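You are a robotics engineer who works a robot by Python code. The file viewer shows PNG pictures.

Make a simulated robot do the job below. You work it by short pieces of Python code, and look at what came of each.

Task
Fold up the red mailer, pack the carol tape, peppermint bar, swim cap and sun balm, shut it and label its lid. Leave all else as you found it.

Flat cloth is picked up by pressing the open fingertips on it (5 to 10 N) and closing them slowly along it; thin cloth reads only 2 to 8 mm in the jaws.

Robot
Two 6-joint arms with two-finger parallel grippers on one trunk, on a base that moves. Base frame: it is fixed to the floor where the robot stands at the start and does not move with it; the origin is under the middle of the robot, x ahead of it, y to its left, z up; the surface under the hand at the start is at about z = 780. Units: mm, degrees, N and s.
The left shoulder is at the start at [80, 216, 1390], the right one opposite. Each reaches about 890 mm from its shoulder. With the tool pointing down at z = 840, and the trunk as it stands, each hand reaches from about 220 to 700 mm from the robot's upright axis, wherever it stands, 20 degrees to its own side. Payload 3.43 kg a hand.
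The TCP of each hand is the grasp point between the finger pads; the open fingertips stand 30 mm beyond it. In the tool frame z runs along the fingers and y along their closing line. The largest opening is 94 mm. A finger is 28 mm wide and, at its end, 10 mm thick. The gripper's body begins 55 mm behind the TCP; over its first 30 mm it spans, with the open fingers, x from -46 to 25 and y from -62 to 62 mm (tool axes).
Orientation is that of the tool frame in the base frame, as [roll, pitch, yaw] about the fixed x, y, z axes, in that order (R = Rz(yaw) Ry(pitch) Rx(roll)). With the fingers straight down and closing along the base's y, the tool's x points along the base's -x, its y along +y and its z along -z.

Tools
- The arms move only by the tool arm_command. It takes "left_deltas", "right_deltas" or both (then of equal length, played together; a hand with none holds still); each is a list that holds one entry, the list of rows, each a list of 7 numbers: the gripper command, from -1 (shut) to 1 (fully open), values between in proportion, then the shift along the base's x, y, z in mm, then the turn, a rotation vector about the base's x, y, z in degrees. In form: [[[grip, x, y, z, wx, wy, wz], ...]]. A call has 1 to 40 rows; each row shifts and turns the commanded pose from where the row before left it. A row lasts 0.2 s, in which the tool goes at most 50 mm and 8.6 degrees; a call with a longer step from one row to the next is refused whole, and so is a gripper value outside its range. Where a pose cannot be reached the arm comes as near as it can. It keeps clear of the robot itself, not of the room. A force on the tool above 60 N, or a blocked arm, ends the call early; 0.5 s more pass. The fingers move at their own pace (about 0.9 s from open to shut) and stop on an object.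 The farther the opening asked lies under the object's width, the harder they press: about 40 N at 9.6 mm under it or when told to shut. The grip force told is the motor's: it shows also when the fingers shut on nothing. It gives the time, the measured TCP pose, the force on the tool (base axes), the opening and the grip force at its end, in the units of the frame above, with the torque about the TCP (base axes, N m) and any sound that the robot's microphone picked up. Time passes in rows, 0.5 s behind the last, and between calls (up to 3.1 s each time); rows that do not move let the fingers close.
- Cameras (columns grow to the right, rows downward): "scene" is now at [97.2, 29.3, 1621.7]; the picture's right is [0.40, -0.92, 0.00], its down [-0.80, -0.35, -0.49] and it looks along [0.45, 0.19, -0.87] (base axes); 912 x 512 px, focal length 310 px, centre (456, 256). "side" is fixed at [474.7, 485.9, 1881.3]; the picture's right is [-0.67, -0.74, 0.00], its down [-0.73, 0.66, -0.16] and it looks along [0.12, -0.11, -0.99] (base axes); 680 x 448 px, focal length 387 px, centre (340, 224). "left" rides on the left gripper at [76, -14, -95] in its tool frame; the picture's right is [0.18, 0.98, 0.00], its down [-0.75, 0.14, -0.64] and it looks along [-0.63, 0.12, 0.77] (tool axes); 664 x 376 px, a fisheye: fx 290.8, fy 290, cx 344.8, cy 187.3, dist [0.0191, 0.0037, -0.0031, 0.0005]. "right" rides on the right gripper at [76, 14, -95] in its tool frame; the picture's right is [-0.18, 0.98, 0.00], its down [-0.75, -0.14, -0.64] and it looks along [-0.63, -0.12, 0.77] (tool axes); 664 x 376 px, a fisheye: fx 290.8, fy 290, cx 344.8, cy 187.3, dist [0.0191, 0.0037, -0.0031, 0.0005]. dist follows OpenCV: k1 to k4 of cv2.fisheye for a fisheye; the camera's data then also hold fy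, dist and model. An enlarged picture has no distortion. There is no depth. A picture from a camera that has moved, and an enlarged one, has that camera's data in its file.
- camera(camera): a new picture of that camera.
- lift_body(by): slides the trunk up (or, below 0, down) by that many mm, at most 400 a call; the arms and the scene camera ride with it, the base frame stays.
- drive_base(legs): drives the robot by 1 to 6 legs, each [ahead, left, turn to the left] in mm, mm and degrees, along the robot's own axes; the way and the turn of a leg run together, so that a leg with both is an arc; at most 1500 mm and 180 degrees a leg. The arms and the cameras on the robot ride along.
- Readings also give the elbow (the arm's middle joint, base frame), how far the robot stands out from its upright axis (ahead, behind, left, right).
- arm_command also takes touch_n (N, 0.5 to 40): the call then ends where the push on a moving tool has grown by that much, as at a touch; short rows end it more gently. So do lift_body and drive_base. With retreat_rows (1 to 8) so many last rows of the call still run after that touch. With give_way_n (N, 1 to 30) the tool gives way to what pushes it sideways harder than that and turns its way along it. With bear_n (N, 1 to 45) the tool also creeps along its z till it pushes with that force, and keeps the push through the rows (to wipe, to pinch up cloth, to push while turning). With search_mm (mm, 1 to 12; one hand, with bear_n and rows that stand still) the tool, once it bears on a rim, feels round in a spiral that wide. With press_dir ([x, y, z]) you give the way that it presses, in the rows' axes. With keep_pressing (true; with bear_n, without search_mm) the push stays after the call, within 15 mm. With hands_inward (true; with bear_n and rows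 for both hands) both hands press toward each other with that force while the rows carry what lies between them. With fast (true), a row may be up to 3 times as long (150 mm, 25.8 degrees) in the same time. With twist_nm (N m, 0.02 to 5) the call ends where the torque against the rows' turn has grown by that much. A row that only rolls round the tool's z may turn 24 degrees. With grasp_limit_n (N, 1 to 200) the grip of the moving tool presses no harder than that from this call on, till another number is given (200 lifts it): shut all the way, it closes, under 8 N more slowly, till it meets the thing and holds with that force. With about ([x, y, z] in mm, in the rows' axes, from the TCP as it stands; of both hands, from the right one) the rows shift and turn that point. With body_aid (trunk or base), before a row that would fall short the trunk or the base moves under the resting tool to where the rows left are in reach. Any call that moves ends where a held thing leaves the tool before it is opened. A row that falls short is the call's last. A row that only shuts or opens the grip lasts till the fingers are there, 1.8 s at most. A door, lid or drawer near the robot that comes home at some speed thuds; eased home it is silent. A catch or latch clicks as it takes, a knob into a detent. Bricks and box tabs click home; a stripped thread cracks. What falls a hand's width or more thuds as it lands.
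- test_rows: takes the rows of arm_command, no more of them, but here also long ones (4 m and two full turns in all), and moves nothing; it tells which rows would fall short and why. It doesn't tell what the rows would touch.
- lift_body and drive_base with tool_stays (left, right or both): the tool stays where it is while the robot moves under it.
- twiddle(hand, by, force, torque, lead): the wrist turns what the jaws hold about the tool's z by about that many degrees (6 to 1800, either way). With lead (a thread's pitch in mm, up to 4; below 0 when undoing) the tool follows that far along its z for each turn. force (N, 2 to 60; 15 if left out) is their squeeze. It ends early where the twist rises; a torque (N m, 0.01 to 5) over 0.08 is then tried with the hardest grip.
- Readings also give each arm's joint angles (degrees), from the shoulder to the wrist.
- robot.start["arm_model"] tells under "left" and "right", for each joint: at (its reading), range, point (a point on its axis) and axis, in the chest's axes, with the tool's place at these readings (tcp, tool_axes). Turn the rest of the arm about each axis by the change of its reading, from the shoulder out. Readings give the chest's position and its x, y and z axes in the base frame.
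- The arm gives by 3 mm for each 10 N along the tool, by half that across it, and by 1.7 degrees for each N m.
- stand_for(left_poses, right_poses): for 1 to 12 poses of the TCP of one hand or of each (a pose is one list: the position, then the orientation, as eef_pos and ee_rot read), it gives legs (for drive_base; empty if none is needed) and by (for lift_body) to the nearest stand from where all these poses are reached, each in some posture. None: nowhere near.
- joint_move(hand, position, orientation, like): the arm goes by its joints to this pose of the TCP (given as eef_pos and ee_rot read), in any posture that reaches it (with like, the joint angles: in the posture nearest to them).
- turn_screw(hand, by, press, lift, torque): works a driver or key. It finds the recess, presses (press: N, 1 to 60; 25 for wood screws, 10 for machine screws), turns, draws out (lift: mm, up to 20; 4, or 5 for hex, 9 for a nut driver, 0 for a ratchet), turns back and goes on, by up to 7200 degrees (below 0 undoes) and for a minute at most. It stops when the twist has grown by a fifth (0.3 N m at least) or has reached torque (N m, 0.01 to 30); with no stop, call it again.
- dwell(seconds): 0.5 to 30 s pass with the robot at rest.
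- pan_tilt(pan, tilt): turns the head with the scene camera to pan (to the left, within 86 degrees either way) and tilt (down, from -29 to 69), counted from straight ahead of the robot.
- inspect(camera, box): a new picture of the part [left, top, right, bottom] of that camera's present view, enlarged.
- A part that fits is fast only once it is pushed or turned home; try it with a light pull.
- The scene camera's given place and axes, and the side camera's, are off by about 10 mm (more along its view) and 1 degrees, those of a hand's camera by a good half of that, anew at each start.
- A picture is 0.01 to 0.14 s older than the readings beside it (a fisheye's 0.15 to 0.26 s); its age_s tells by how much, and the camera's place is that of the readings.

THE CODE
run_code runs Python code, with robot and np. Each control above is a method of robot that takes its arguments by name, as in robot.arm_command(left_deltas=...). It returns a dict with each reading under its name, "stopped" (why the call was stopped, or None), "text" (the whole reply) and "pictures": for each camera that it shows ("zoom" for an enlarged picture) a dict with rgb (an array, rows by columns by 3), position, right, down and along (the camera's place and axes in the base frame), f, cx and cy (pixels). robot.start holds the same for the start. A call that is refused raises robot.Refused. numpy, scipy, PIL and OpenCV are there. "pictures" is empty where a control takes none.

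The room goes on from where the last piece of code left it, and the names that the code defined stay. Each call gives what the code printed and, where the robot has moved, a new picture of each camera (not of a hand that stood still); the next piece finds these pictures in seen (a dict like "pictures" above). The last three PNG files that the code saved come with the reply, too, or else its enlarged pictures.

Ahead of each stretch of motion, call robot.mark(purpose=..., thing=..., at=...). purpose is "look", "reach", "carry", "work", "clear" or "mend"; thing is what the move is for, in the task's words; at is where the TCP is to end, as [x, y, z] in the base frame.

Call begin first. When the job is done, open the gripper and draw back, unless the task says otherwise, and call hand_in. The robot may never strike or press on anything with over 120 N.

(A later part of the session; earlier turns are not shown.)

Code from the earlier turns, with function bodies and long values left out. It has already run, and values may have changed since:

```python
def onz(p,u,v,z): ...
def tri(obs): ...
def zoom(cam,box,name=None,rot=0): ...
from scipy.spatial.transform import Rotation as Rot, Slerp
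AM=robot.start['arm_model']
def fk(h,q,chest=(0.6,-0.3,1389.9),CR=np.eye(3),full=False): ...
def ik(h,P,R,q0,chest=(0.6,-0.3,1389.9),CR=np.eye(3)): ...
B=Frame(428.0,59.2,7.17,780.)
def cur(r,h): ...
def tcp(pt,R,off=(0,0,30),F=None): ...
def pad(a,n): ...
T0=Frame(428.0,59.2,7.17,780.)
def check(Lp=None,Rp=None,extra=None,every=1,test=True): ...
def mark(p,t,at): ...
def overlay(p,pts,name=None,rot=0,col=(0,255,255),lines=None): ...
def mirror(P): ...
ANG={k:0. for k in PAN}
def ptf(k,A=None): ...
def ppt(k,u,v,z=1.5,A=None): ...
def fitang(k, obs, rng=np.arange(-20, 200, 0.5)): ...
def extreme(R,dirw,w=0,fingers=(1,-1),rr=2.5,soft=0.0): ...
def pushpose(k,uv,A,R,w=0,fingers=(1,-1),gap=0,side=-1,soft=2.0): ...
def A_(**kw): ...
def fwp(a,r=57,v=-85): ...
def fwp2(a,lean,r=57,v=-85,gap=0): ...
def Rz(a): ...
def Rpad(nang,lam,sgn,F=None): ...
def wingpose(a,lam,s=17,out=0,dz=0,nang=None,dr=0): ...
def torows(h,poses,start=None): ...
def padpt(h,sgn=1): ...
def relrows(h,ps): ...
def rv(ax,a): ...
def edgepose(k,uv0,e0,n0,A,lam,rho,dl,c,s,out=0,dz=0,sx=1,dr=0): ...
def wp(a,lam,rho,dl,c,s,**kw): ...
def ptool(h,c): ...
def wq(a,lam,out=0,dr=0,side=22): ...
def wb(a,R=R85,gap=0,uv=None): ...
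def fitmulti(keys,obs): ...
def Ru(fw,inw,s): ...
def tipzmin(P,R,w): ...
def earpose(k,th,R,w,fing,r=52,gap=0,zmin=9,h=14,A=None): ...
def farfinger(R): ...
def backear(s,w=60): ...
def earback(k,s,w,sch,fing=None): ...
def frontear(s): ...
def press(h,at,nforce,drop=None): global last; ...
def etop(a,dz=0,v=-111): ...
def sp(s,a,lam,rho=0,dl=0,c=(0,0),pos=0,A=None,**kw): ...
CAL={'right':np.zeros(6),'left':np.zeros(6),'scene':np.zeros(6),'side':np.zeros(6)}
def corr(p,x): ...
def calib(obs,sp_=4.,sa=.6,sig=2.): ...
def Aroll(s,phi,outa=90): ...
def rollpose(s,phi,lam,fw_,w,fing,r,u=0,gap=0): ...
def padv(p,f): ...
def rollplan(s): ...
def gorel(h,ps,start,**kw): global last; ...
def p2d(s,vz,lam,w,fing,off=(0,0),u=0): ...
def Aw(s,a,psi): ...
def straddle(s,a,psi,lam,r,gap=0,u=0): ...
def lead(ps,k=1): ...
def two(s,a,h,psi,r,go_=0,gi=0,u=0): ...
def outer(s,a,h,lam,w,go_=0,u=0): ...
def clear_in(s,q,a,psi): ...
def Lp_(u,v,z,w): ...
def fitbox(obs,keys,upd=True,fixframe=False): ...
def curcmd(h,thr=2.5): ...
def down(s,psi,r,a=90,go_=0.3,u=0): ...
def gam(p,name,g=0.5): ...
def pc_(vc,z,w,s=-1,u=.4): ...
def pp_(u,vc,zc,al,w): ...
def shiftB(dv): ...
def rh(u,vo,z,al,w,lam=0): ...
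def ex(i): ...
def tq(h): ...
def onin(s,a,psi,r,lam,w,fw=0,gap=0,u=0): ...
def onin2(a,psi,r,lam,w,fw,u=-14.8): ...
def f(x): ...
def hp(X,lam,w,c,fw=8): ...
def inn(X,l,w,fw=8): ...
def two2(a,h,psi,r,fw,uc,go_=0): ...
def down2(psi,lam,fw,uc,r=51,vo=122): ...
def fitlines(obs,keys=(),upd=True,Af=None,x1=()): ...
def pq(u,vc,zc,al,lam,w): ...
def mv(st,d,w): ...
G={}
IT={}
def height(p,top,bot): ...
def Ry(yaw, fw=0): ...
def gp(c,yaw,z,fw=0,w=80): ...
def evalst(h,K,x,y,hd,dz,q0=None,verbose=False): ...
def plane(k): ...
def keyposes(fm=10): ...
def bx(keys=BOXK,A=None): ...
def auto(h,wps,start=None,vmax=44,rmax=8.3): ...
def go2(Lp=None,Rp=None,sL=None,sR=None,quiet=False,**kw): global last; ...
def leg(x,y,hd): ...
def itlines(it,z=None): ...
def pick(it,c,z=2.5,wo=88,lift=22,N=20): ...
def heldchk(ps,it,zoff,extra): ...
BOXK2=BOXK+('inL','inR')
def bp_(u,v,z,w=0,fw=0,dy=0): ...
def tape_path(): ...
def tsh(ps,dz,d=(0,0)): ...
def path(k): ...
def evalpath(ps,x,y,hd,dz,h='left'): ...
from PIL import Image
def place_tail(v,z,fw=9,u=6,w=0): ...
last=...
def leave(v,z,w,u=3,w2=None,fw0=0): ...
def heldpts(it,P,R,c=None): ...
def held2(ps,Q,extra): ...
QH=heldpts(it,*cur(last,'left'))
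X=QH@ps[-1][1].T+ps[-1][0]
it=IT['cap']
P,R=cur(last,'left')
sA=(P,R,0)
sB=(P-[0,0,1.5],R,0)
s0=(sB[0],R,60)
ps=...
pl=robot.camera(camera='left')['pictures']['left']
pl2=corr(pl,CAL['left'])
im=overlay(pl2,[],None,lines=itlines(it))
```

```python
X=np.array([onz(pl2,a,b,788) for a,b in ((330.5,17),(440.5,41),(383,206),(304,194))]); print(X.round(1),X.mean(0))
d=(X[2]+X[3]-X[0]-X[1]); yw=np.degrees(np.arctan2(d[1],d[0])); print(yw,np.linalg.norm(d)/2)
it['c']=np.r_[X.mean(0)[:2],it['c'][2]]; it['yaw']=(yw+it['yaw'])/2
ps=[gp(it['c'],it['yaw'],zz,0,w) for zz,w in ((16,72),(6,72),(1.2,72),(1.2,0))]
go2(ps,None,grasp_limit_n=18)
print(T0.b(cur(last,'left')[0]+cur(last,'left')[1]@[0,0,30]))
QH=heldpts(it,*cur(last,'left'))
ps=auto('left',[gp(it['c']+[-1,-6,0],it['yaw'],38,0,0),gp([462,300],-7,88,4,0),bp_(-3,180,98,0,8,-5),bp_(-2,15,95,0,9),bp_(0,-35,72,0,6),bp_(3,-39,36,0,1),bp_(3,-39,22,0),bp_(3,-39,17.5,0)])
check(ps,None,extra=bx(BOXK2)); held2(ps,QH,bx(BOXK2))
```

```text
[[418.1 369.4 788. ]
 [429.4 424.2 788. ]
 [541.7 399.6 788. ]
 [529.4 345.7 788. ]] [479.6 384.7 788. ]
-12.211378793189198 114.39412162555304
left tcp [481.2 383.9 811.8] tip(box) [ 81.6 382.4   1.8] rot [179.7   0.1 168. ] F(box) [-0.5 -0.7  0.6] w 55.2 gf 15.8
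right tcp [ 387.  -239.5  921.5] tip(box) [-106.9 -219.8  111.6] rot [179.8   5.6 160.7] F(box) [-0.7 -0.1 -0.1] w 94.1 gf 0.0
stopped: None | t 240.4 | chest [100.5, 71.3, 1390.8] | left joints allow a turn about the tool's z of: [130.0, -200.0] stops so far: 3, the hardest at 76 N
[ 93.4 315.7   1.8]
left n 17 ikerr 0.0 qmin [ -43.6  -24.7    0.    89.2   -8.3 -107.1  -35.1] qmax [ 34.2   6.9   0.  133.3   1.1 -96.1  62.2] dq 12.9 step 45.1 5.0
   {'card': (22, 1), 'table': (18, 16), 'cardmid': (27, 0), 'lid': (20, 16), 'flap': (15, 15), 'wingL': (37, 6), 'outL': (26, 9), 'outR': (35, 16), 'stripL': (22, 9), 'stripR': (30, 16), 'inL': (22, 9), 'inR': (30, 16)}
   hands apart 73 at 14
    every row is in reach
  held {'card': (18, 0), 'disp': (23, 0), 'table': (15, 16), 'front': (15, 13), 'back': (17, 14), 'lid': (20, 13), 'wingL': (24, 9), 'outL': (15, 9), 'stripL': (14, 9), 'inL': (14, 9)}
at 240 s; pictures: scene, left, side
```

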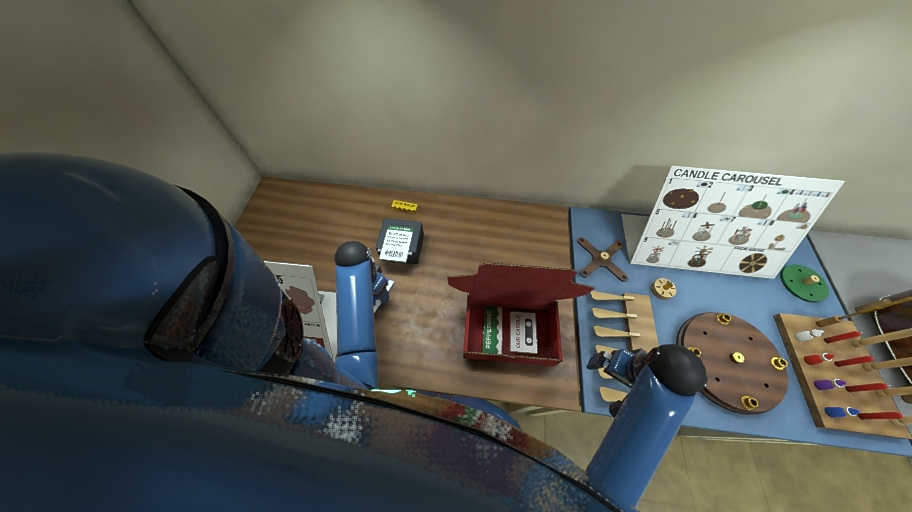

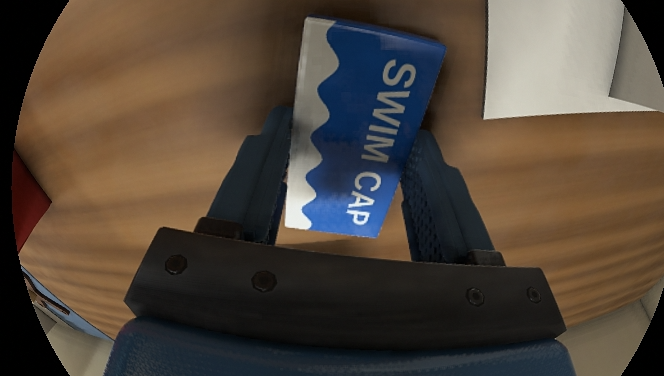

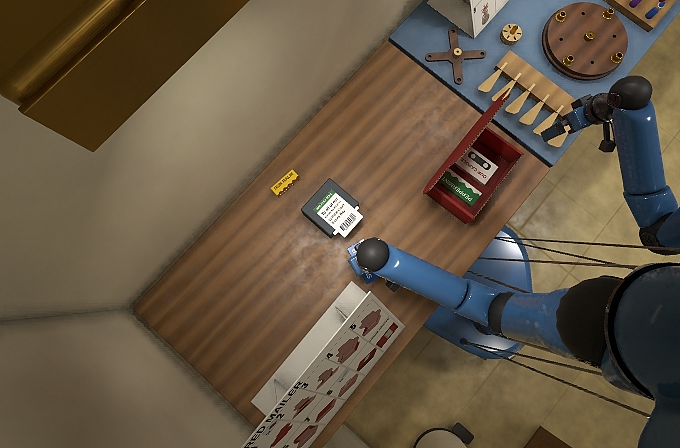

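```python
ps=auto('left',[gp(it['c']+[-1,-6,0],it['yaw'],38,0,0),gp([462,300],-7,90,4,0),bp_(-3,180,100,0,8,-5),bp_(-2,15,97,0,9),bp_(0,-35,74,0,6),bp_(3,-40,38,0,1),bp_(3,-40,24,0),bp_(3,-40,19,0)])
mark('carry','swim cap',ps[-1][0])
go2(ps,None); sE=ps[-1]
```

```text
left tcp [468.1 -45.7 830.4] tip(box) [  1.1 -39.8  20.4] rot [ 179.8    0.1 -170.9] F(box) [1.2 1.5 4.2] w 55.2 gf 15.5
right tcp [ 386.  -239.3  920.7] tip(box) [-107.8 -219.5  110.8] rot [179.8   5.7 160.7] F(box) [-0.1  0.1  0.3] w 94.1 gf 0.1
stopped: None | t 244.2 | chest [100.5, 71.9, 1390.4] | left joints allow a turn about the tool's z of: [230.0, -110.0] stops so far: 3, the hardest at 76 N
at 244 s; pictures: scene, left, side
```

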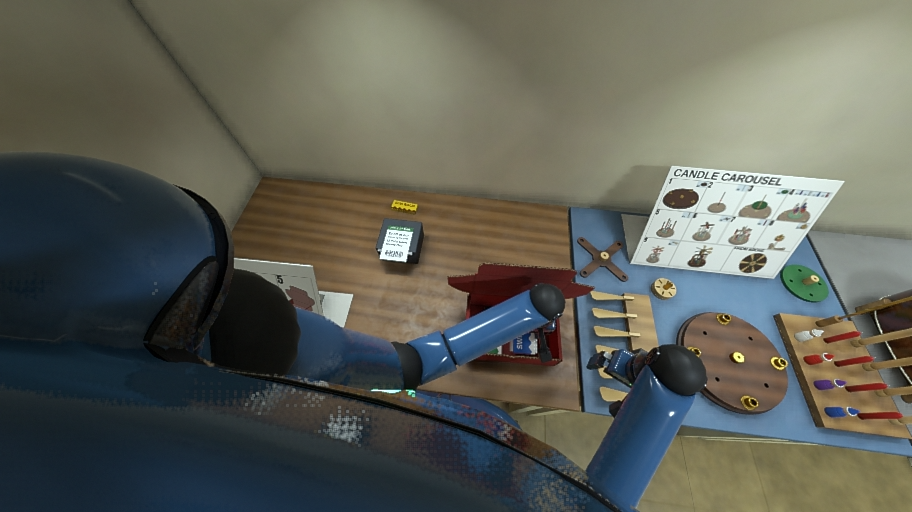

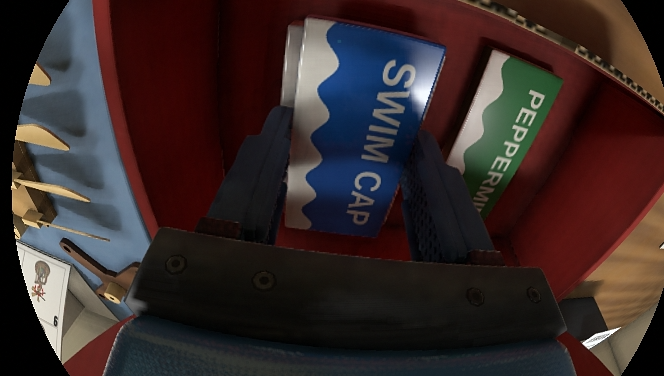

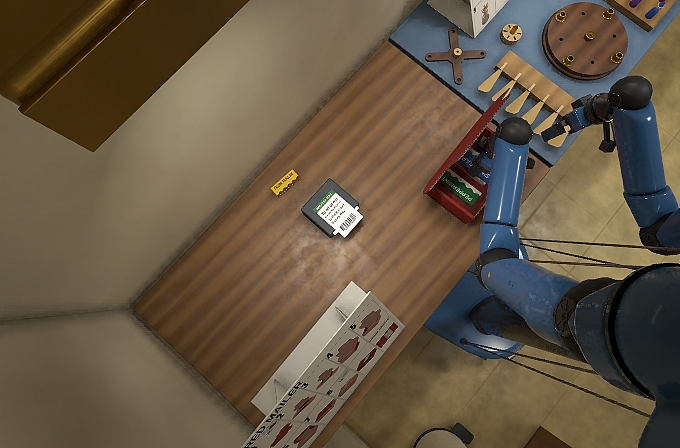

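```python
it=IT['balm']; it['c']=np.r_[802.6,405.5,it['c'][2]]; it['yaw']=-89; it['W']=35
def gps(c,yaw,z,fw,sd,w):   # sd: lean about tool x; tips go to the left of 'yaw'
    R=Rot.from_euler('z',yaw,degrees=True).as_matrix()@Rot.from_euler('x',sd,degrees=True).as_matrix()@Rot.from_euler('y',-fw,degrees=True).as_matrix()@np.diag([-1.,1,-1])
    return (np.array([c[0],c[1],780+z])-R@[0,0,30],R,w)
for sd in (3,4,5,6):
  for off in (0,8):
    p=gps(it['c']-[0,off,0],it['yaw'],4,0,sd,52); print(sd,off,p[1][:,2].round(2),evalpath([p],*last['robot x, y, heading'],0))
```

```text
3 0 [ 0.1  0.  -1. ] err 8 elbow 475 pitch -60 q4 12 card 135
3 8 [ 0.1  0.  -1. ] err 7 elbow 473 pitch -60 q4 12 card 138
4 0 [ 0.1  0.  -1. ] err 5 elbow 474 pitch -59 q4 12 card 135
4 8 [ 0.1  0.  -1. ] err 4 elbow 473 pitch -59 q4 12 card 137
5 0 [ 0.1  0.  -1. ] err 3 elbow 474 pitch -58 q4 12 card 134
5 8 [ 0.1  0.  -1. ] err 2 elbow 472 pitch -59 q4 12 card 136
6 0 [ 0.1  0.  -1. ] err 1 elbow 474 pitch -58 q4 12 card 133
6 8 [ 0.1  0.  -1. ] err 0 elbow 464 pitch -61 q4 18 card 123
at 244 s; pictures: none, as the robot has not moved
```

```python
print(AM['left']['range'])
def AA(th,wl=0,wr=None,fl=None): 
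    A=dict(ANG); A['lid']=180-ANG['back']-th; A['wingL']=wl; A['wingR']=wl if wr is None else wr
    if fl is not None: A['flap']=fl
    return A
print(ppt('lid',295.5,0,1.5,AA(0)),ppt('lid',295.5,0,1.5,AA(90)),ppt('lid',295.5,0,1.5))
```

```text
[[-107.0, 107.0], [-66.0, 124.0], [0.0, 0.0], [2.0, 147.0], [-164.0, 164.0], [-115.0, 115.0], [-172.0, 172.0]]
[-72.1   0.   74.5] [ 74.9   0.  221.5] [ 69.    0.  221.4]
at 244 s; pictures: none, as the robot has not moved
```

```python
def wingpose(sg,th,a,w,s=252,d=48,beta=6,back=0,off=0):
    k='wingL' if sg>0 else 'wingR'; A=AA(th,a); Rp,t=ptf(k,A)
    b=np.radians(beta); z=np.array([-np.cos(b),-sg*np.sin(b),0]); x=np.array([-np.sin(b),sg*np.cos(b),0]); R=B.R@Rp@np.stack([x,np.cross(z,x),z],1)
    tip=B.w(Rp@np.array([s,sg*(107+d),1.5+off])+t)
    return (tip-R@[0,0,30+back],R,w)
def Rflap(psi,side=0):  # left hand, closing in u-z plane, camera to the left; side: tips lean to the right
    p=np.radians(psi); z=np.array([np.sin(p),0,-np.cos(p)]); x=np.array([0,1.,0]); R=np.stack([x,np.cross(z,x),z],1)
    return B.R@R@Rot.from_euler('y',-side,degrees=True).as_matrix()
def flappose(th,fl,psi,w,r=55,v=0,gap=0):
    R=Rflap(psi); A=AA(th,90,90,fl); X=B.w(ppt('flap',295.5+r,v,-gap,A))
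    n1=B.R@np.array([np.cos(np.radians(psi)),0,np.sin(np.radians(psi))])
    return (X+n1*w/2-R@[0,0,30],R,w)
KL={'pre':wingpose(1,88,0,20,back=35),'w0':wingpose(1,88,0,0),'w1':wingpose(1,80,90,0),'w2':wingpose(1,42,97,0),'out':wingpose(1,42,90,10,back=45),'f0':flappose(52,4,12,67,gap=15),'f1':flappose(40,70,10,67),'f2':flappose(26,106,30,67)}
Rb=Ru(0,35,-1)
KR={'pre':wingpose(-1,88,0,20,back=35),'w0':wingpose(-1,88,0,0),'w1':wingpose(-1,80,90,0),'w2':wingpose(-1,42,97,0),'out':wingpose(-1,42,90,10,back=45),'bs':(tcp([90,0,40],Rb),Rb,0)}
print(Rb.T@B.R)
def evalK(h,K,x,y,hd,dz):
    CR=Rot.from_euler('z',hd,degrees=True).as_matrix(); ch=np.array([x,y,1390.+dz]); q=[0,0,0,90,0,-90,0]; o=[]
    for k,(P,R,w) in K.items():
        q,e=ik(h,P,R,q,ch,CR); l=(fk(h,q,ch,CR,True)[2][3]-ch)@CR
        o.append(f'{k}:e{e:.0f} q4 {q[3]:.0f} p{q[5]:.0f} r{q[6]:.0f} el{np.hypot(max(l[0]-30,0),l[1]):.0f}')
    print('  ',h[0],' | '.join(o))
for st in ((100,73,-11,100),(100,73,-11,118),(40,-60,9,60),(40,-60,9,110),(-30,-70,9,40),(-30,-70,9,100),(-100,-80,9,0),(-100,-80,9,60)):
    print(st); evalK('left',KL,*st); evalK('right',KR,*st)
```

```text
[[-0.  -0.8 -0.6]
 [-1.   0.   0. ]
 [ 0.   0.6 -0.8]]
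(100, 73, -11, 100)
   l pre:e0 q4 123 p-110 r-62 el220 | w0:e0 q4 118 p-104 r-62 el220 | w1:e0 q4 121 p-95 r53 el256 | w2:e0 q4 96 p-89 r112 el301 | out:e0 q4 102 p-99 r108 el313 | f0:e1 q4 119 p-115 r-30 el200 | f1:e0 q4 107 p-99 r-20 el216 | f2:e0 q4 96 p-86 r-6 el225
   r pre:e0 q4 101 p-111 r-100 el254 | w0:e0 q4 96 p-105 r-100 el250 | w1:e0 q4 115 p-89 r-2 el225 | w2:e0 q4 104 p-17 r4 el269 | out:e0 q4 111 p-19 r-26 el257 | bs:e0 q4 51 p-76 r-106 el264
(100, 73, -11, 118)
   l pre:e0 q4 121 p-107 r-62 el220 | w0:e0 q4 115 p-100 r-62 el220 | w1:e0 q4 118 p-91 r54 el257 | w2:e0 q4 92 p-87 r115 el295 | out:e0 q4 98 p-97 r110 el308 | f0:e0 q4 117 p-112 r-29 el202 | f1:e0 q4 104 p-96 r-19 el217 | f2:e0 q4 92 p-83 r-4 el223
   r pre:e0 q4 98 p-108 r-100 el252 | w0:e0 q4 93 p-102 r-101 el249 | w1:e0 q4 112 p-86 r-2 el226 | w2:e0 q4 100 p-14 r4 el267 | out:e0 q4 108 p-16 r-29 el256 | bs:e0 q4 43 p-72 r-109 el272
(40, -60, 9, 60)
   l pre:e4 q4 107 p-115 r-81 el258 | w0:e0 q4 102 p-110 r-81 el254 | w1:e0 q4 117 p-98 r21 el220 | w2:e0 q4 108 p-52 r77 el312 | out:e0 q4 116 p-59 r74 el351 | f0:e7 q4 119 p-115 r-56 el200 | f1:e0 q4 111 p-102 r-49 el209 | f2:e0 q4 106 p-77 r-38 el237
   r pre:e6 q4 108 p-115 r-84 el262 | w0:e0 q4 103 p-111 r-85 el259 | w1:e0 q4 119 p-97 r17 el222 | w2:e0 q4 110 p-46 r72 el312 | out:e0 q4 118 p-52 r70 el353 | bs:e0 q4 62 p-75 r-89 el268
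(40, -60, 9, 110)
   l pre:e0 q4 101 p-108 r-82 el252 | w0:e0 q4 95 p-102 r-82 el249 | w1:e0 q4 110 p-89 r22 el222 | w2:e0 q4 97 p-47 r85 el301 | out:e0 q4 106 p-54 r82 el340 | f0:e0 q4 113 p-108 r-55 el201 | f1:e0 q4 104 p-93 r-48 el212 | f2:e0 q4 96 p-69 r-34 el234
   r pre:e0 q4 101 p-108 r-85 el257 | w0:e0 q4 96 p-102 r-85 el253 | w1:e0 q4 111 p-88 r18 el223 | w2:e0 q4 99 p-41 r82 el302 | out:e0 q4 107 p-47 r79 el342 | bs:e0 q4 45 p66 r83 el285
(-30, -70, 9, 40)
   l pre:e0 q4 94 p-115 r-82 el303 | w0:e0 q4 89 p-109 r-82 el296 | w1:e0 q4 109 p-100 r17 el227 | w2:e0 q4 107 p-47 r59 el263 | out:e0 q4 116 p-51 r53 el291 | f0:e5 q4 109 p-115 r-61 el220 | f1:e0 q4 104 p-104 r-56 el204 | f2:e0 q4 102 p-77 r-48 el210
   r pre:e0 q4 94 p-115 r-85 el309 | w0:e0 q4 90 p-109 r-85 el302 | w1:e0 q4 110 p-100 r13 el230 | w2:e0 q4 109 p-43 r52 el262 | out:e0 q4 117 p-46 r47 el287 | bs:e0 q4 44 p-73 r-93 el323
(-30, -70, 9, 100)
   l pre:e0 q4 86 p-105 r-83 el293 | w0:e0 q4 81 p-99 r-83 el290 | w1:e0 q4 100 p-89 r18 el224 | w2:e0 q4 94 p-40 r69 el255 | out:e0 q4 104 p-44 r63 el284 | f0:e0 q4 102 p-107 r-60 el215 | f1:e0 q4 95 p-93 r-55 el205 | f2:e0 q4 90 p-67 r-44 el209
   r pre:e0 q4 87 p-105 r-86 el299 | w0:e0 q4 81 p-99 r-86 el296 | w1:e0 q4 102 p-89 r14 el227 | w2:e0 q4 96 p-35 r63 el255 | out:e0 q4 105 p-38 r56 el281 | bs:e11 q4 12 p-54 r-108 el360
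(-100, -80, 9, 0)
   l pre:e0 q4 79 p-113 r-83 el354 | w0:e0 q4 75 p-108 r-83 el348 | w1:e0 q4 99 p-102 r15 el261 | w2:e0 q4 107 p-50 r44 el229 | out:e0 q4 116 p-54 r36 el246 | f0:e7 q4 98 p-115 r-65 el262 | f1:e0 q4 96 p-106 r-61 el227 | f2:e0 q4 98 p-81 r-56 el205
   r pre:e0 q4 79 p-113 r-86 el361 | w0:e0 q4 75 p-108 r-86 el355 | w1:e0 q4 101 p-103 r11 el265 | w2:e0 q4 108 p-47 r37 el230 | out:e0 q4 118 p-51 r29 el245 | bs:e6 q4 12 p-64 r-101 el396
(-100, -80, 9, 60)
   l pre:e0 q4 72 p-104 r-84 el344 | w0:e0 q4 67 p-98 r-84 el341 | w1:e0 q4 92 p-92 r15 el253 | w2:e0 q4 95 p-41 r52 el227 | out:e0 q4 105 p-45 r43 el245 | f0:e0 q4 93 p-108 r-64 el251 | f1:e0 q4 89 p-96 r-60 el223 | f2:e0 q4 88 p-70 r-53 el205
   r pre:e0 q4 73 p-104 r-87 el351 | w0:e0 q4 67 p-99 r-87 el348 | w1:e0 q4 94 p-93 r12 el257 | w2:e0 q4 97 p-38 r44 el228 | out:e0 q4 107 p-41 r36 el244 | bs:e33 q4 12 p-55 r-103 el380
at 244 s; pictures: none, as the robot has not moved
```

```python
P,R=cur(last,'left'); sA=sE; sB=(sE[0]+[0,0,2],sE[1],0); s0=(sB[0],sB[1],66)
SD=2
hov=gps(it['c'],it['yaw'],72,0,SD,54)
ps=auto('left',[bp_(3,-40,44,66,1),bp_(1,-35,76,66,6),bp_(-2,15,96,66,9),bp_(0,180,98,64,9,-8),gp([490,275],-14,100,7,62),gp([620,325],-45,102,4,58),gps([765,392],-80,98,0,SD,54),hov],start=s0)
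check([sB,s0]+ps,None,extra=bx(BOXK2))
print(evalpath([gps(it['c'],it['yaw'],2,0,SD,54)],*last['robot x, y, heading'],-45))
```

```text
left n 24 ikerr 0.0 qmin [ -43.6  -24.5    0.    40.1   -8.3 -109.1 -102.5] qmax [ 24.4  44.    0.  133.3   3.5 -82.2  62.1] dq 16.9 step 45.2 7.8
   {'disp': (25, 20), 'wall': (20, 23), 'table': (21, 0), 'lid': (20, 1), 'flap': (15, 1), 'wingL': (34, 10), 'outL': (25, 7), 'outR': (29, 1), 'stripL': (22, 8), 'stripR': (22, 1), 'inL': (22, 8), 'inR': (22, 1)}
   hands apart 72 at 2
    every row is in reach
err 0 elbow 458 pitch -75 q4 30 card 86
at 244 s; pictures: scene, side
```

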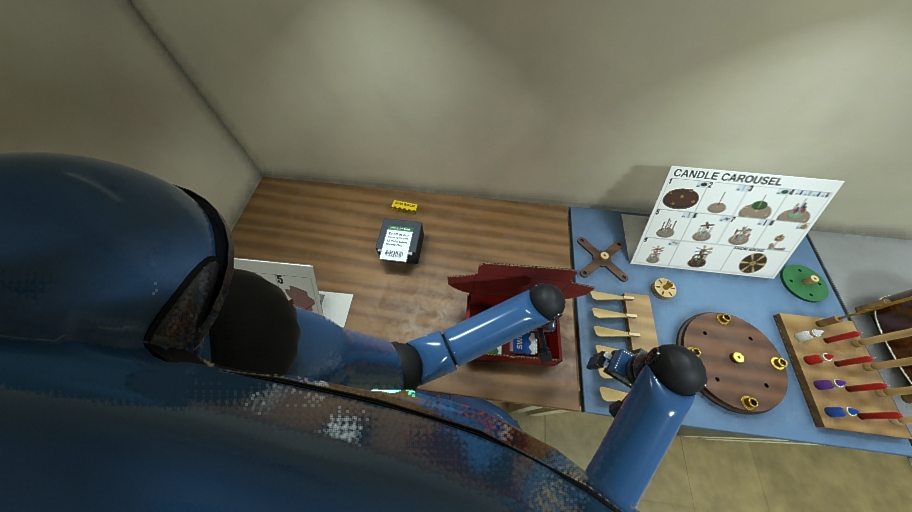

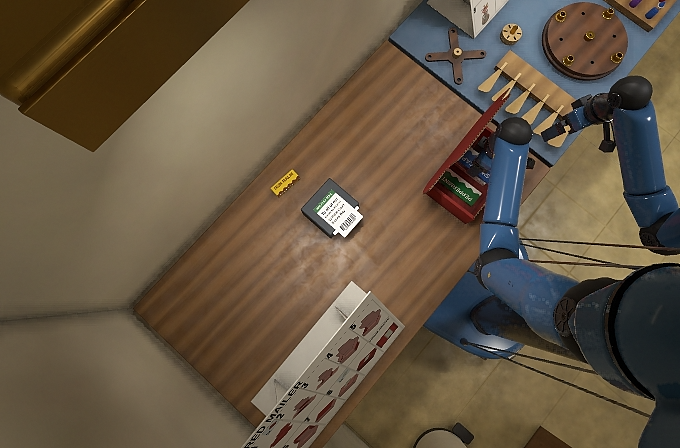

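```python
mark('clear','swim cap',s0[0])
go2([sB,s0],None,sL=sA,quiet=True); print(last['left_grip_width'],last['left_ft_force'])
mark('reach','sun balm',gps(it['c'],it['yaw'],2,0,SD,0)[0])
go2(ps,None,sL=s0)
pl=robot.camera(camera='left')['pictures']['left']; pl2=corr(pl,CAL['left']); G['l_balm']=pl2
im=overlay(pl2,[],None,lines=itlines(it)+[(T0.w([492,200,0]),T0.w([492,500,0]))]); Image.fromarray(im).resize((1328,752)).save('a.png')
```

```text
66.3 [0.3, 0.0, -0.6]
left tcp [799.5 402.9 882.3] tip(box) [400.1 350.9  72.3] rot [177.7  -0.1  90.9] F(box) [ 0.   0.1 -0.4] w 54.0 gf 0.2
right tcp [ 386.7 -239.1  922. ] tip(box) [-107.1 -219.4  112.1] rot [179.7   5.7 160.7] F(box) [ 1.1  0.1 -0.3] w 94.1 gf 0.2
stopped: None | t 250.3 | chest [102.1, 71.9, 1391.7] | left joints allow a turn about the tool's z of: [70.0, -270.0] stops so far: 3, the hardest at 76 N
at 250 s; pictures: scene, left, side, a.png
```

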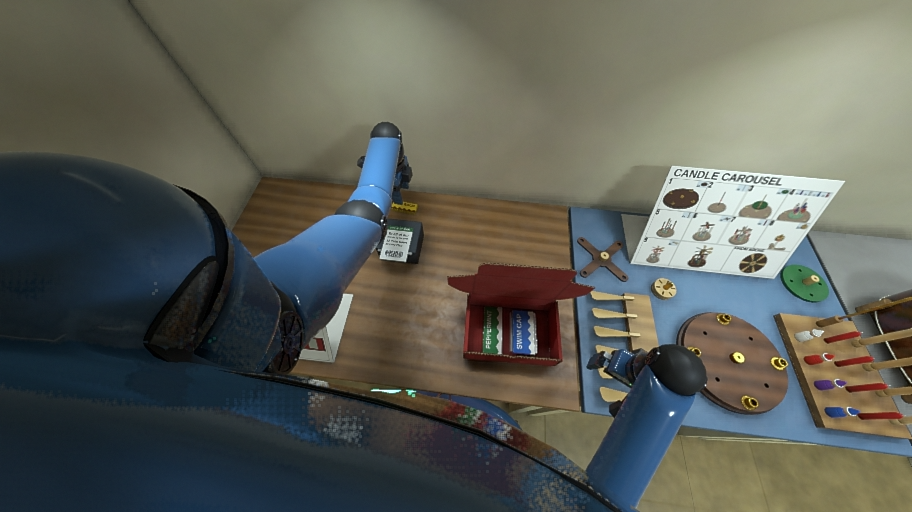

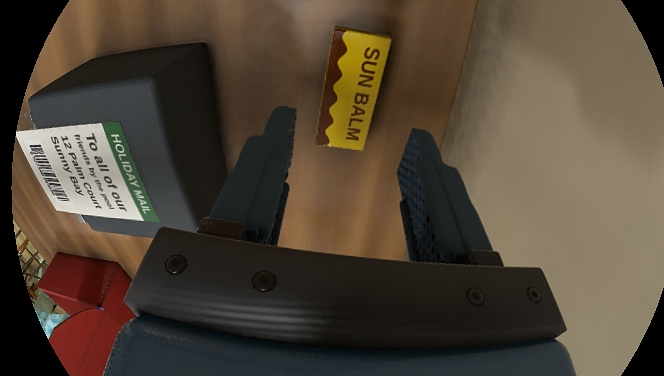

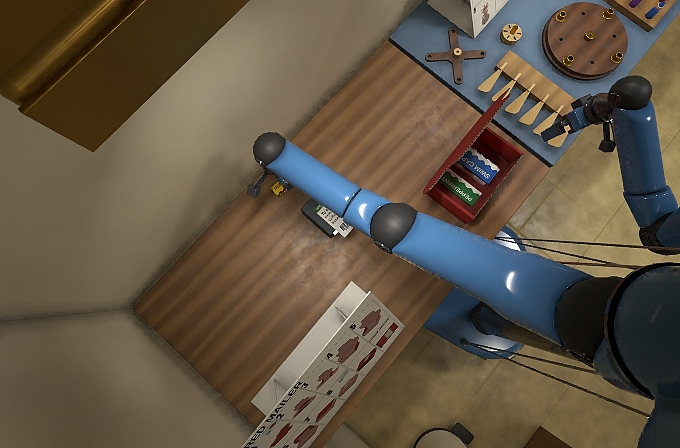

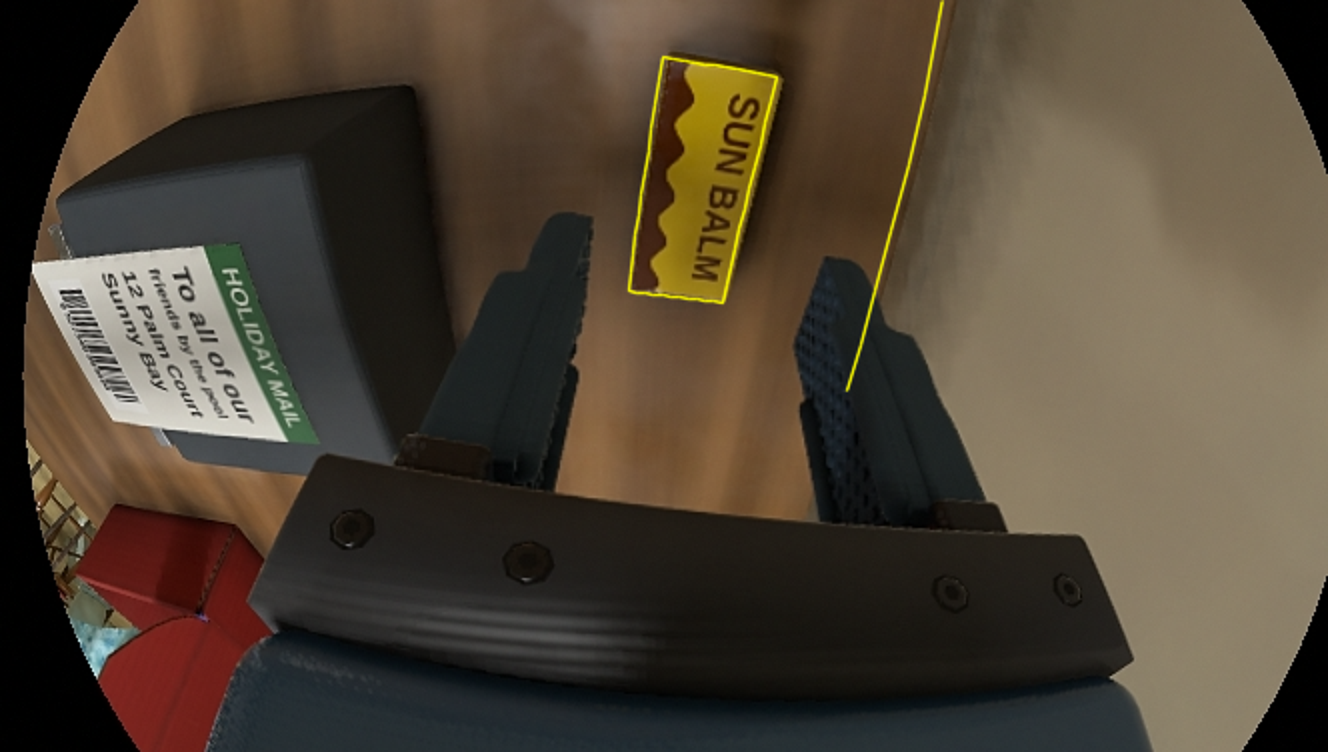

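```python
z=zoom('left',[10,100,190,250],'b.png'); G['lz_label']=corr(z,[0,0,0,0,0,0]); G['lz_pose']=cur(last,'left')
last=robot.lift_body(by=-42); print(last['stopped'],last['chest position'],last['left_eef_pos'])
ps=[gps(it['c'],it['yaw'],zz,0,SD,w) for zz,w in ((15,54),(6,54),(2.5,54),(2.5,0))]
go2(ps,None,grasp_limit_n=15)
print(T0.b(cur(last,'left')[0]+cur(last,'left')[1]@[0,0,30]))
QH=heldpts(it,*cur(last,'left'))
```

```text
None [100.9, 70.6, 1348.7] [799.5, 403.7, 840.6]
left tcp [804.1 405.  812.6] tip(box) [404.6 352.2   2.6] rot [178.3   0.1  91. ] F(box) [-1.1 -1.2  1.5] w 35.2 gf 11.8
right tcp [ 387.1 -240.   878.6] tip(box) [-106.9 -220.3   68.7] rot [179.8   5.6 160.6] F(box) [ 0.4 -0.6  0.3] w 94.1 gf 0.0
stopped: None | t 254.4 | chest [101.2, 70.6, 1348.7] | left joints allow a turn about the tool's z of: [70.0, -270.0] stops so far: 3, the hardest at 76 N
[417.2 296.    2.6]
at 254 s; pictures: scene, right, left, side, b.png
```

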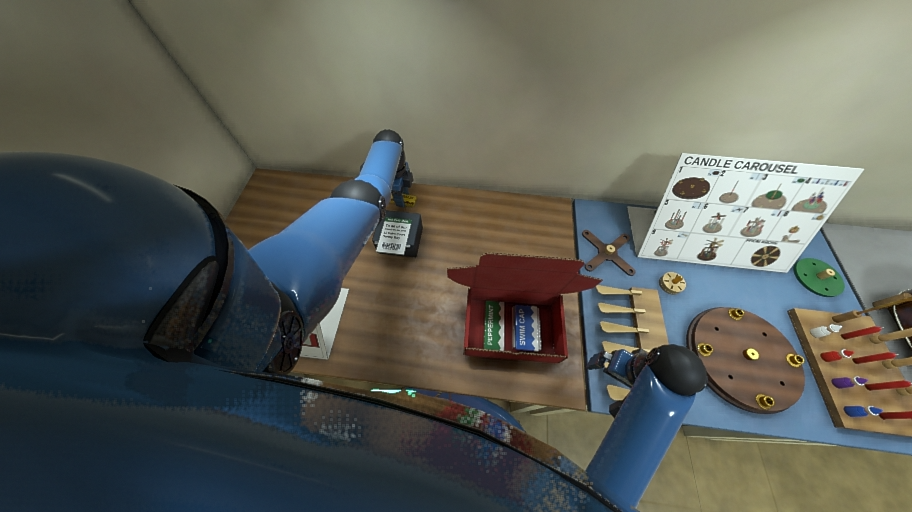

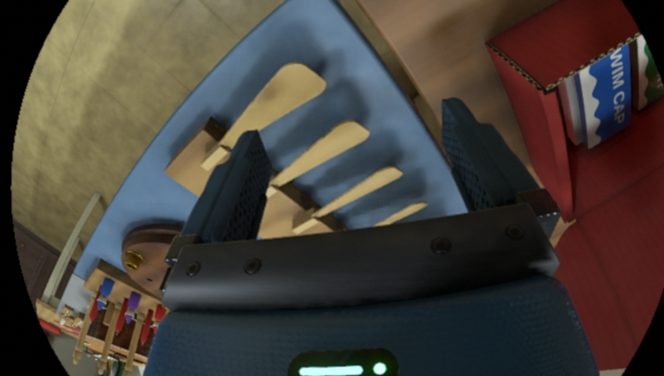

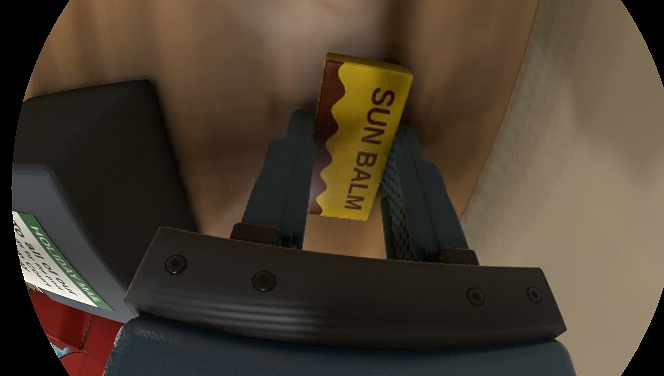

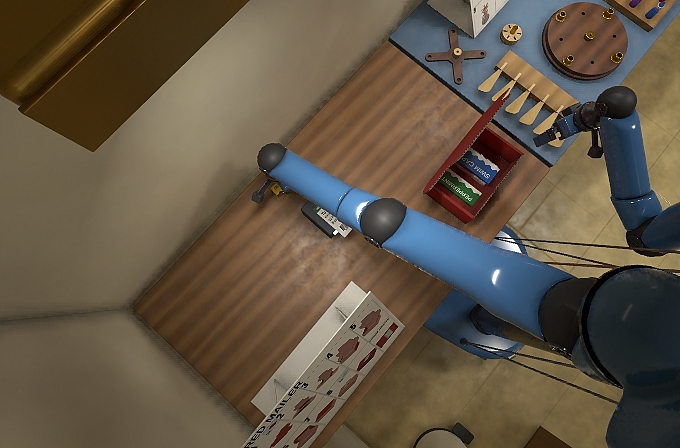

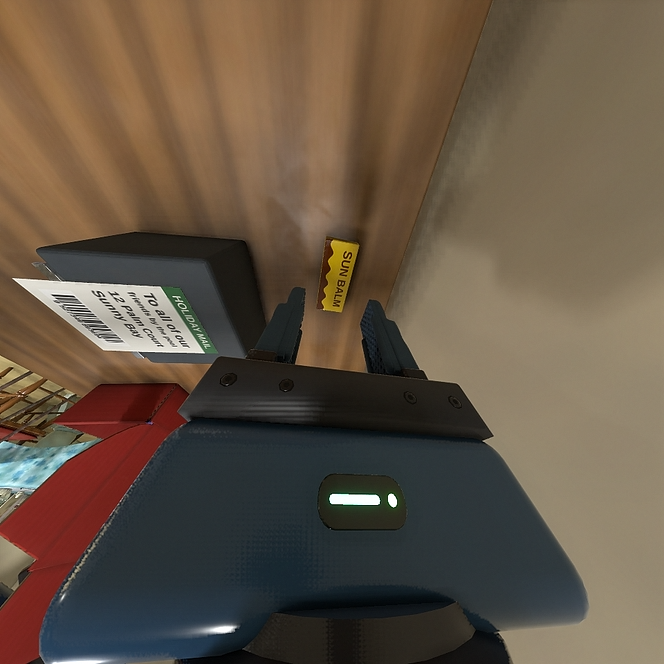

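```python
def emu(Lp,Rp,x,y,hd,dz):
    ch=np.array(last['chest position']); CR=np.array(last['chest axes']).T; C2=Rot.from_euler('z',hd,degrees=True).as_matrix(); c2=np.array([x,y,1390.+dz]); M=CR@C2.T
    kw={}; n=max(len(Lp or []),len(Rp or []))
    for h,ps in (('left',Lp),('right',Rp)):
        if ps: kw[h+'_deltas']=[torows(h,pad([(M@(P-c2)+ch,M@R,w) for P,R,w in ps],n))]
    return robot.test_rows(**kw)['text'][:420]
def wseq(sg): return [wingpose(sg,88,0,20,back=35),wingpose(sg,88,0,0),wingpose(sg,84,45,0),wingpose(sg,80,90,0),wingpose(sg,60,97,0),wingpose(sg,42,97,0),wingpose(sg,42,90,10,back=45)]
for st in ((100,73,-11,100),(100,73,-11,118),(60,0,0,110),(20,-60,9,105),(-30,-70,9,100)):
    print(st,emu(wseq(1),wseq(-1),*st))
```

```text
(100, 73, -11, 100) left hand would fall short: row 6, 7 (row 6: the arm would meet the robot's body; short by 41.0 mm and 16.0 degrees; no clear posture reaches the last pose from here; it does with the base -71.0 mm ahead and -71.0 to the left; with body_aid the robot looks for a place from which the rows are in reach)
(100, 73, -11, 118) left hand would fall short: row 6, 7 (row 6: the arm would meet the robot's body; short by 41.0 mm and 16.0 degrees; no clear posture reaches the last pose from here; it does with the base -71.0 mm ahead and -71.0 to the left; with body_aid the robot looks for a place from which the rows are in reach)
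(60, 0, 0, 110) left hand would fall short: row 6, 7 (row 6: the arm would meet the robot's body; short by 3.0 mm and 1.0 degrees; no clear posture reaches the last pose from here; it does with the base -100.0 mm ahead and 0.0 to the left; it does with the tool turned by [-6.0, 11.0, -9.0] degrees about the base axes; with body_aid the robot looks for a place from which the rows are in reach)
(20, -60, 9, 105) every row is in reach
(-30, -70, 9, 100) every row is in reach
at 254 s; pictures: scene, side
```

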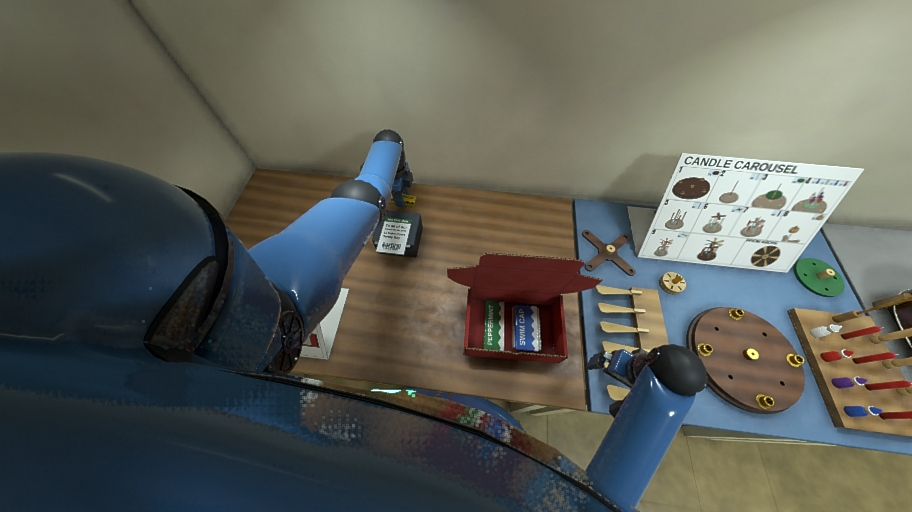

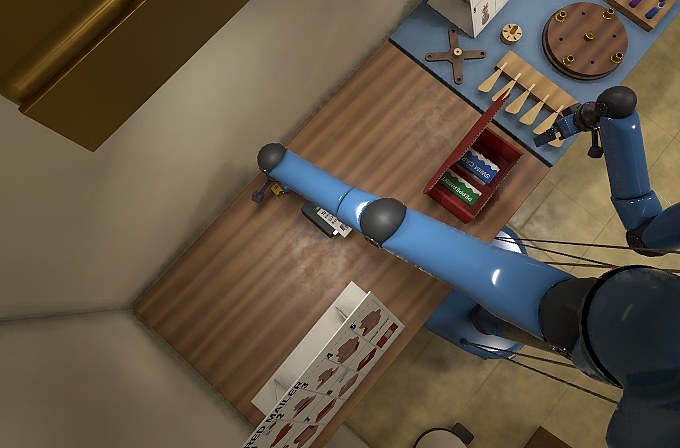

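```python
mark('carry','sun balm',bp_(3,44,15)[0])
last=robot.lift_body(by=146); print(last['stopped'],last['chest position'],last['left_eef_pos'],last['left_grip_width'])
ps=auto('left',[gp([745,350],-68,140,1,0),gp([640,235],-22,125,3,0)])
check(ps,None,extra=bx(BOXK2)); held2(ps,QH,bx(BOXK2))
```

```text
None [102.2, 72.5, 1493.2] [804.5, 404.3, 957.1] 35.2
left n 9 ikerr 0.0 qmin [  6.8   8.2   0.   35.9   0.6 -94.2 -94.7] qmax [ 23.5  43.5   0.   88.5   1.3 -78.2 -17.8] dq 13.9 step 34.3 7.7
   {'wall': (31, 0)}
   hands apart 360 at 8
    every row is in reach
  held {}
at 257 s; pictures: scene, right, left, side
```

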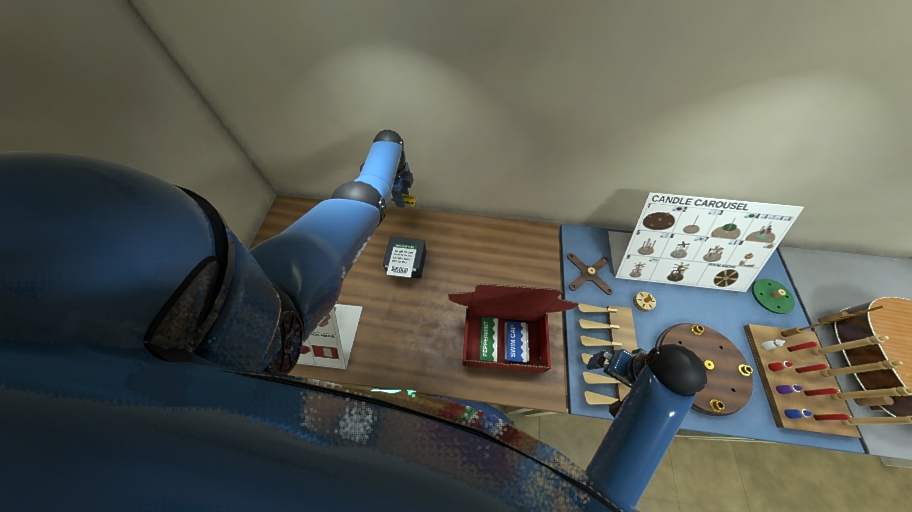

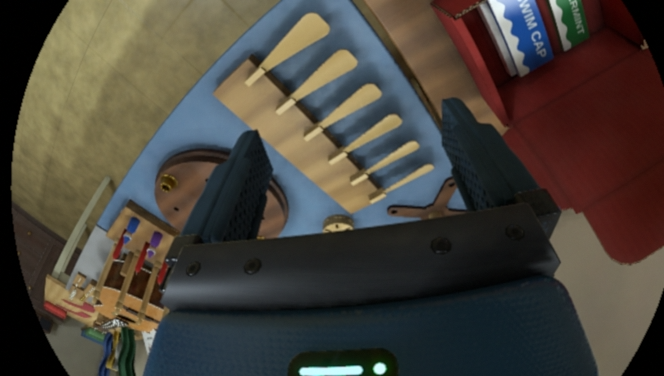

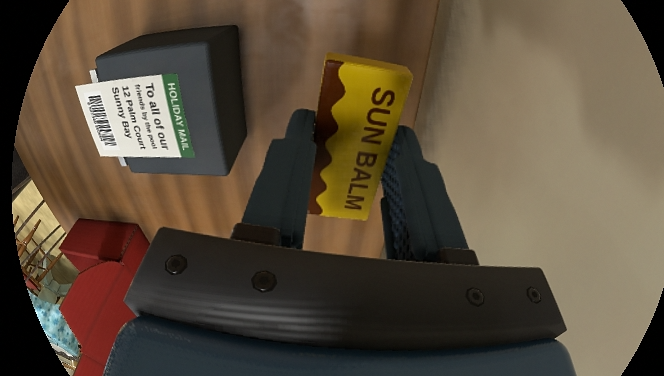

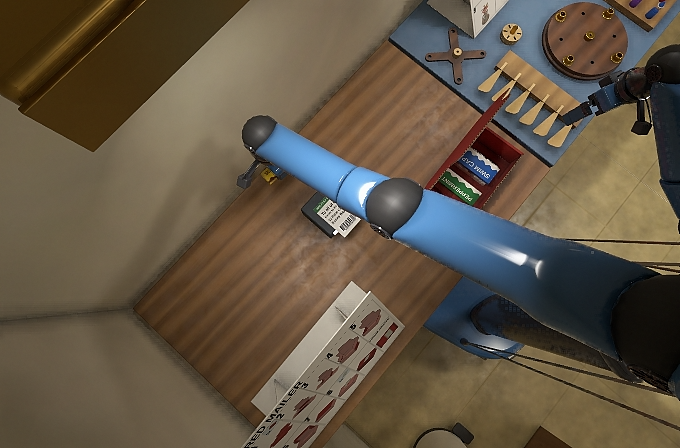

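```python
G['l_up']=corr(robot.camera(camera='left')['pictures']['left'],CAL['left'])
G['c_lab']=zoom('scene',[374,228,438,288],'a.png')
G['s_lab']=zoom('side',[296,180,372,248],'b.png')
Image.fromarray(G['l_up']['rgb'][10:190,60:260]).resize((1000,900),Image.BICUBIC).save('c.png')
print(G['c_lab']['rgb'].shape,G['s_lab']['rgb'].shape)
```

```text
(512, 912, 3) (448, 680, 3)
at 257 s; pictures: a.png, b.png, c.png
```

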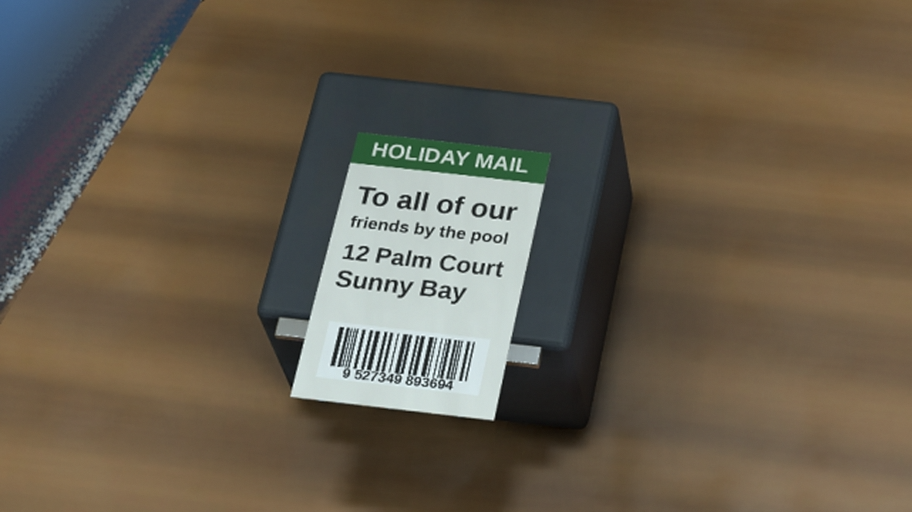

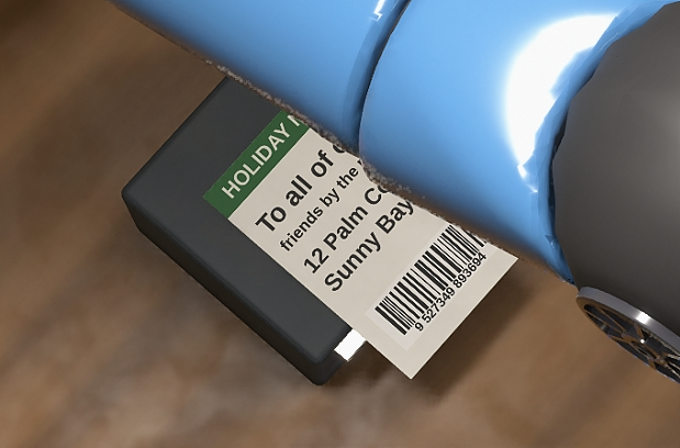

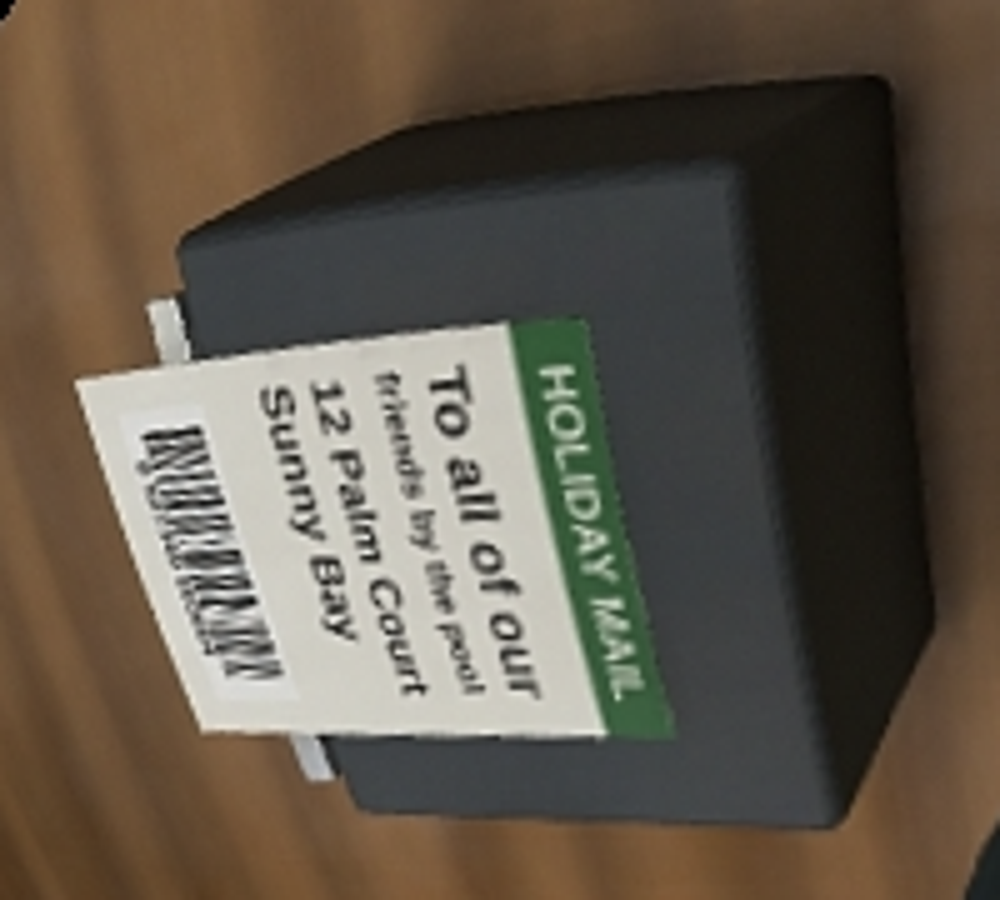

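```python
up=lambda x,y:(G['l_up'],60+(x+.5)/5-.5,10+(y+.5)/5-.5)
lb=lambda x,y:(G['l_balm'],(x+.5)/2-.5,(y+.5)/2-.5)
cs=lambda x,y:(G['c_lab'],x,y); ss=lambda x,y:(G['s_lab'],x,y)
O={'FL':[up(75,381),lb(33,263),cs(291,397),ss(412,378)],'FR':[up(201,731),lb(112,421),cs(494,420)],'BR':[up(676,739),lb(318,444),cs(551,153)],'BL':[up(582,319),lb(239,243),cs(358,132),ss(204,196)],
 'barL':[up(146,302),lb(49,229),cs(276,336),ss(347,361)],'barR':[up(308,780),lb(162,447),cs(539,365)]}
for k,o in O.items():
    print(k,'hand2',T0.b(np.array(tri(o[:2])[0] if isinstance(tri(o[:2]),tuple) else tri(o[:2]))).round(1),'all',T0.b(np.array(tri(o)[0] if isinstance(tri(o),tuple) else tri(o))).round(1), [T0.b(onz(*x,780+70))[:2].round(1) for x in o])
```

```text
FL hand2 [168.4 309.8  65.8] all [175.5 309.9  70.3] [array([172.8, 312.3]), array([176.4, 310.4]), array([176.7, 307.2]), array([175.6, 309.5])]
FR hand2 [175.  235.9  71.9] all [173.3 233.5  70.3] [array([172.4, 235.3]), array([171.9, 233.3]), array([174.6, 231.4])]
BR hand2 [290.4 235.9  74.6] all [287.4 230.5  69.8] [array([287.7, 232.7]), array([286.1, 230.7]), array([289.1, 228.4])]
BL hand2 [289.5 310.5  72.7] all [289.3 308.1  70.9] [array([287.7, 310.2]), array([287.4, 308.7]), array([291.3, 304.4]), array([289.7, 308.4])]
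barL hand2 [198.6 323.2  70.7] all [199.8 321.5  70.8] [array([197.6, 324. ]), array([197.7, 322. ]), array([200.9, 317.8]), array([200.2, 321.6])]
barR hand2 [200.5 223.9  72.2] all [197.5 220.5  69.6] [array([197.5, 223. ]), array([197.5, 220.5]), array([198.3, 218.6])]
at 257 s; pictures: none, as the robot has not moved
```

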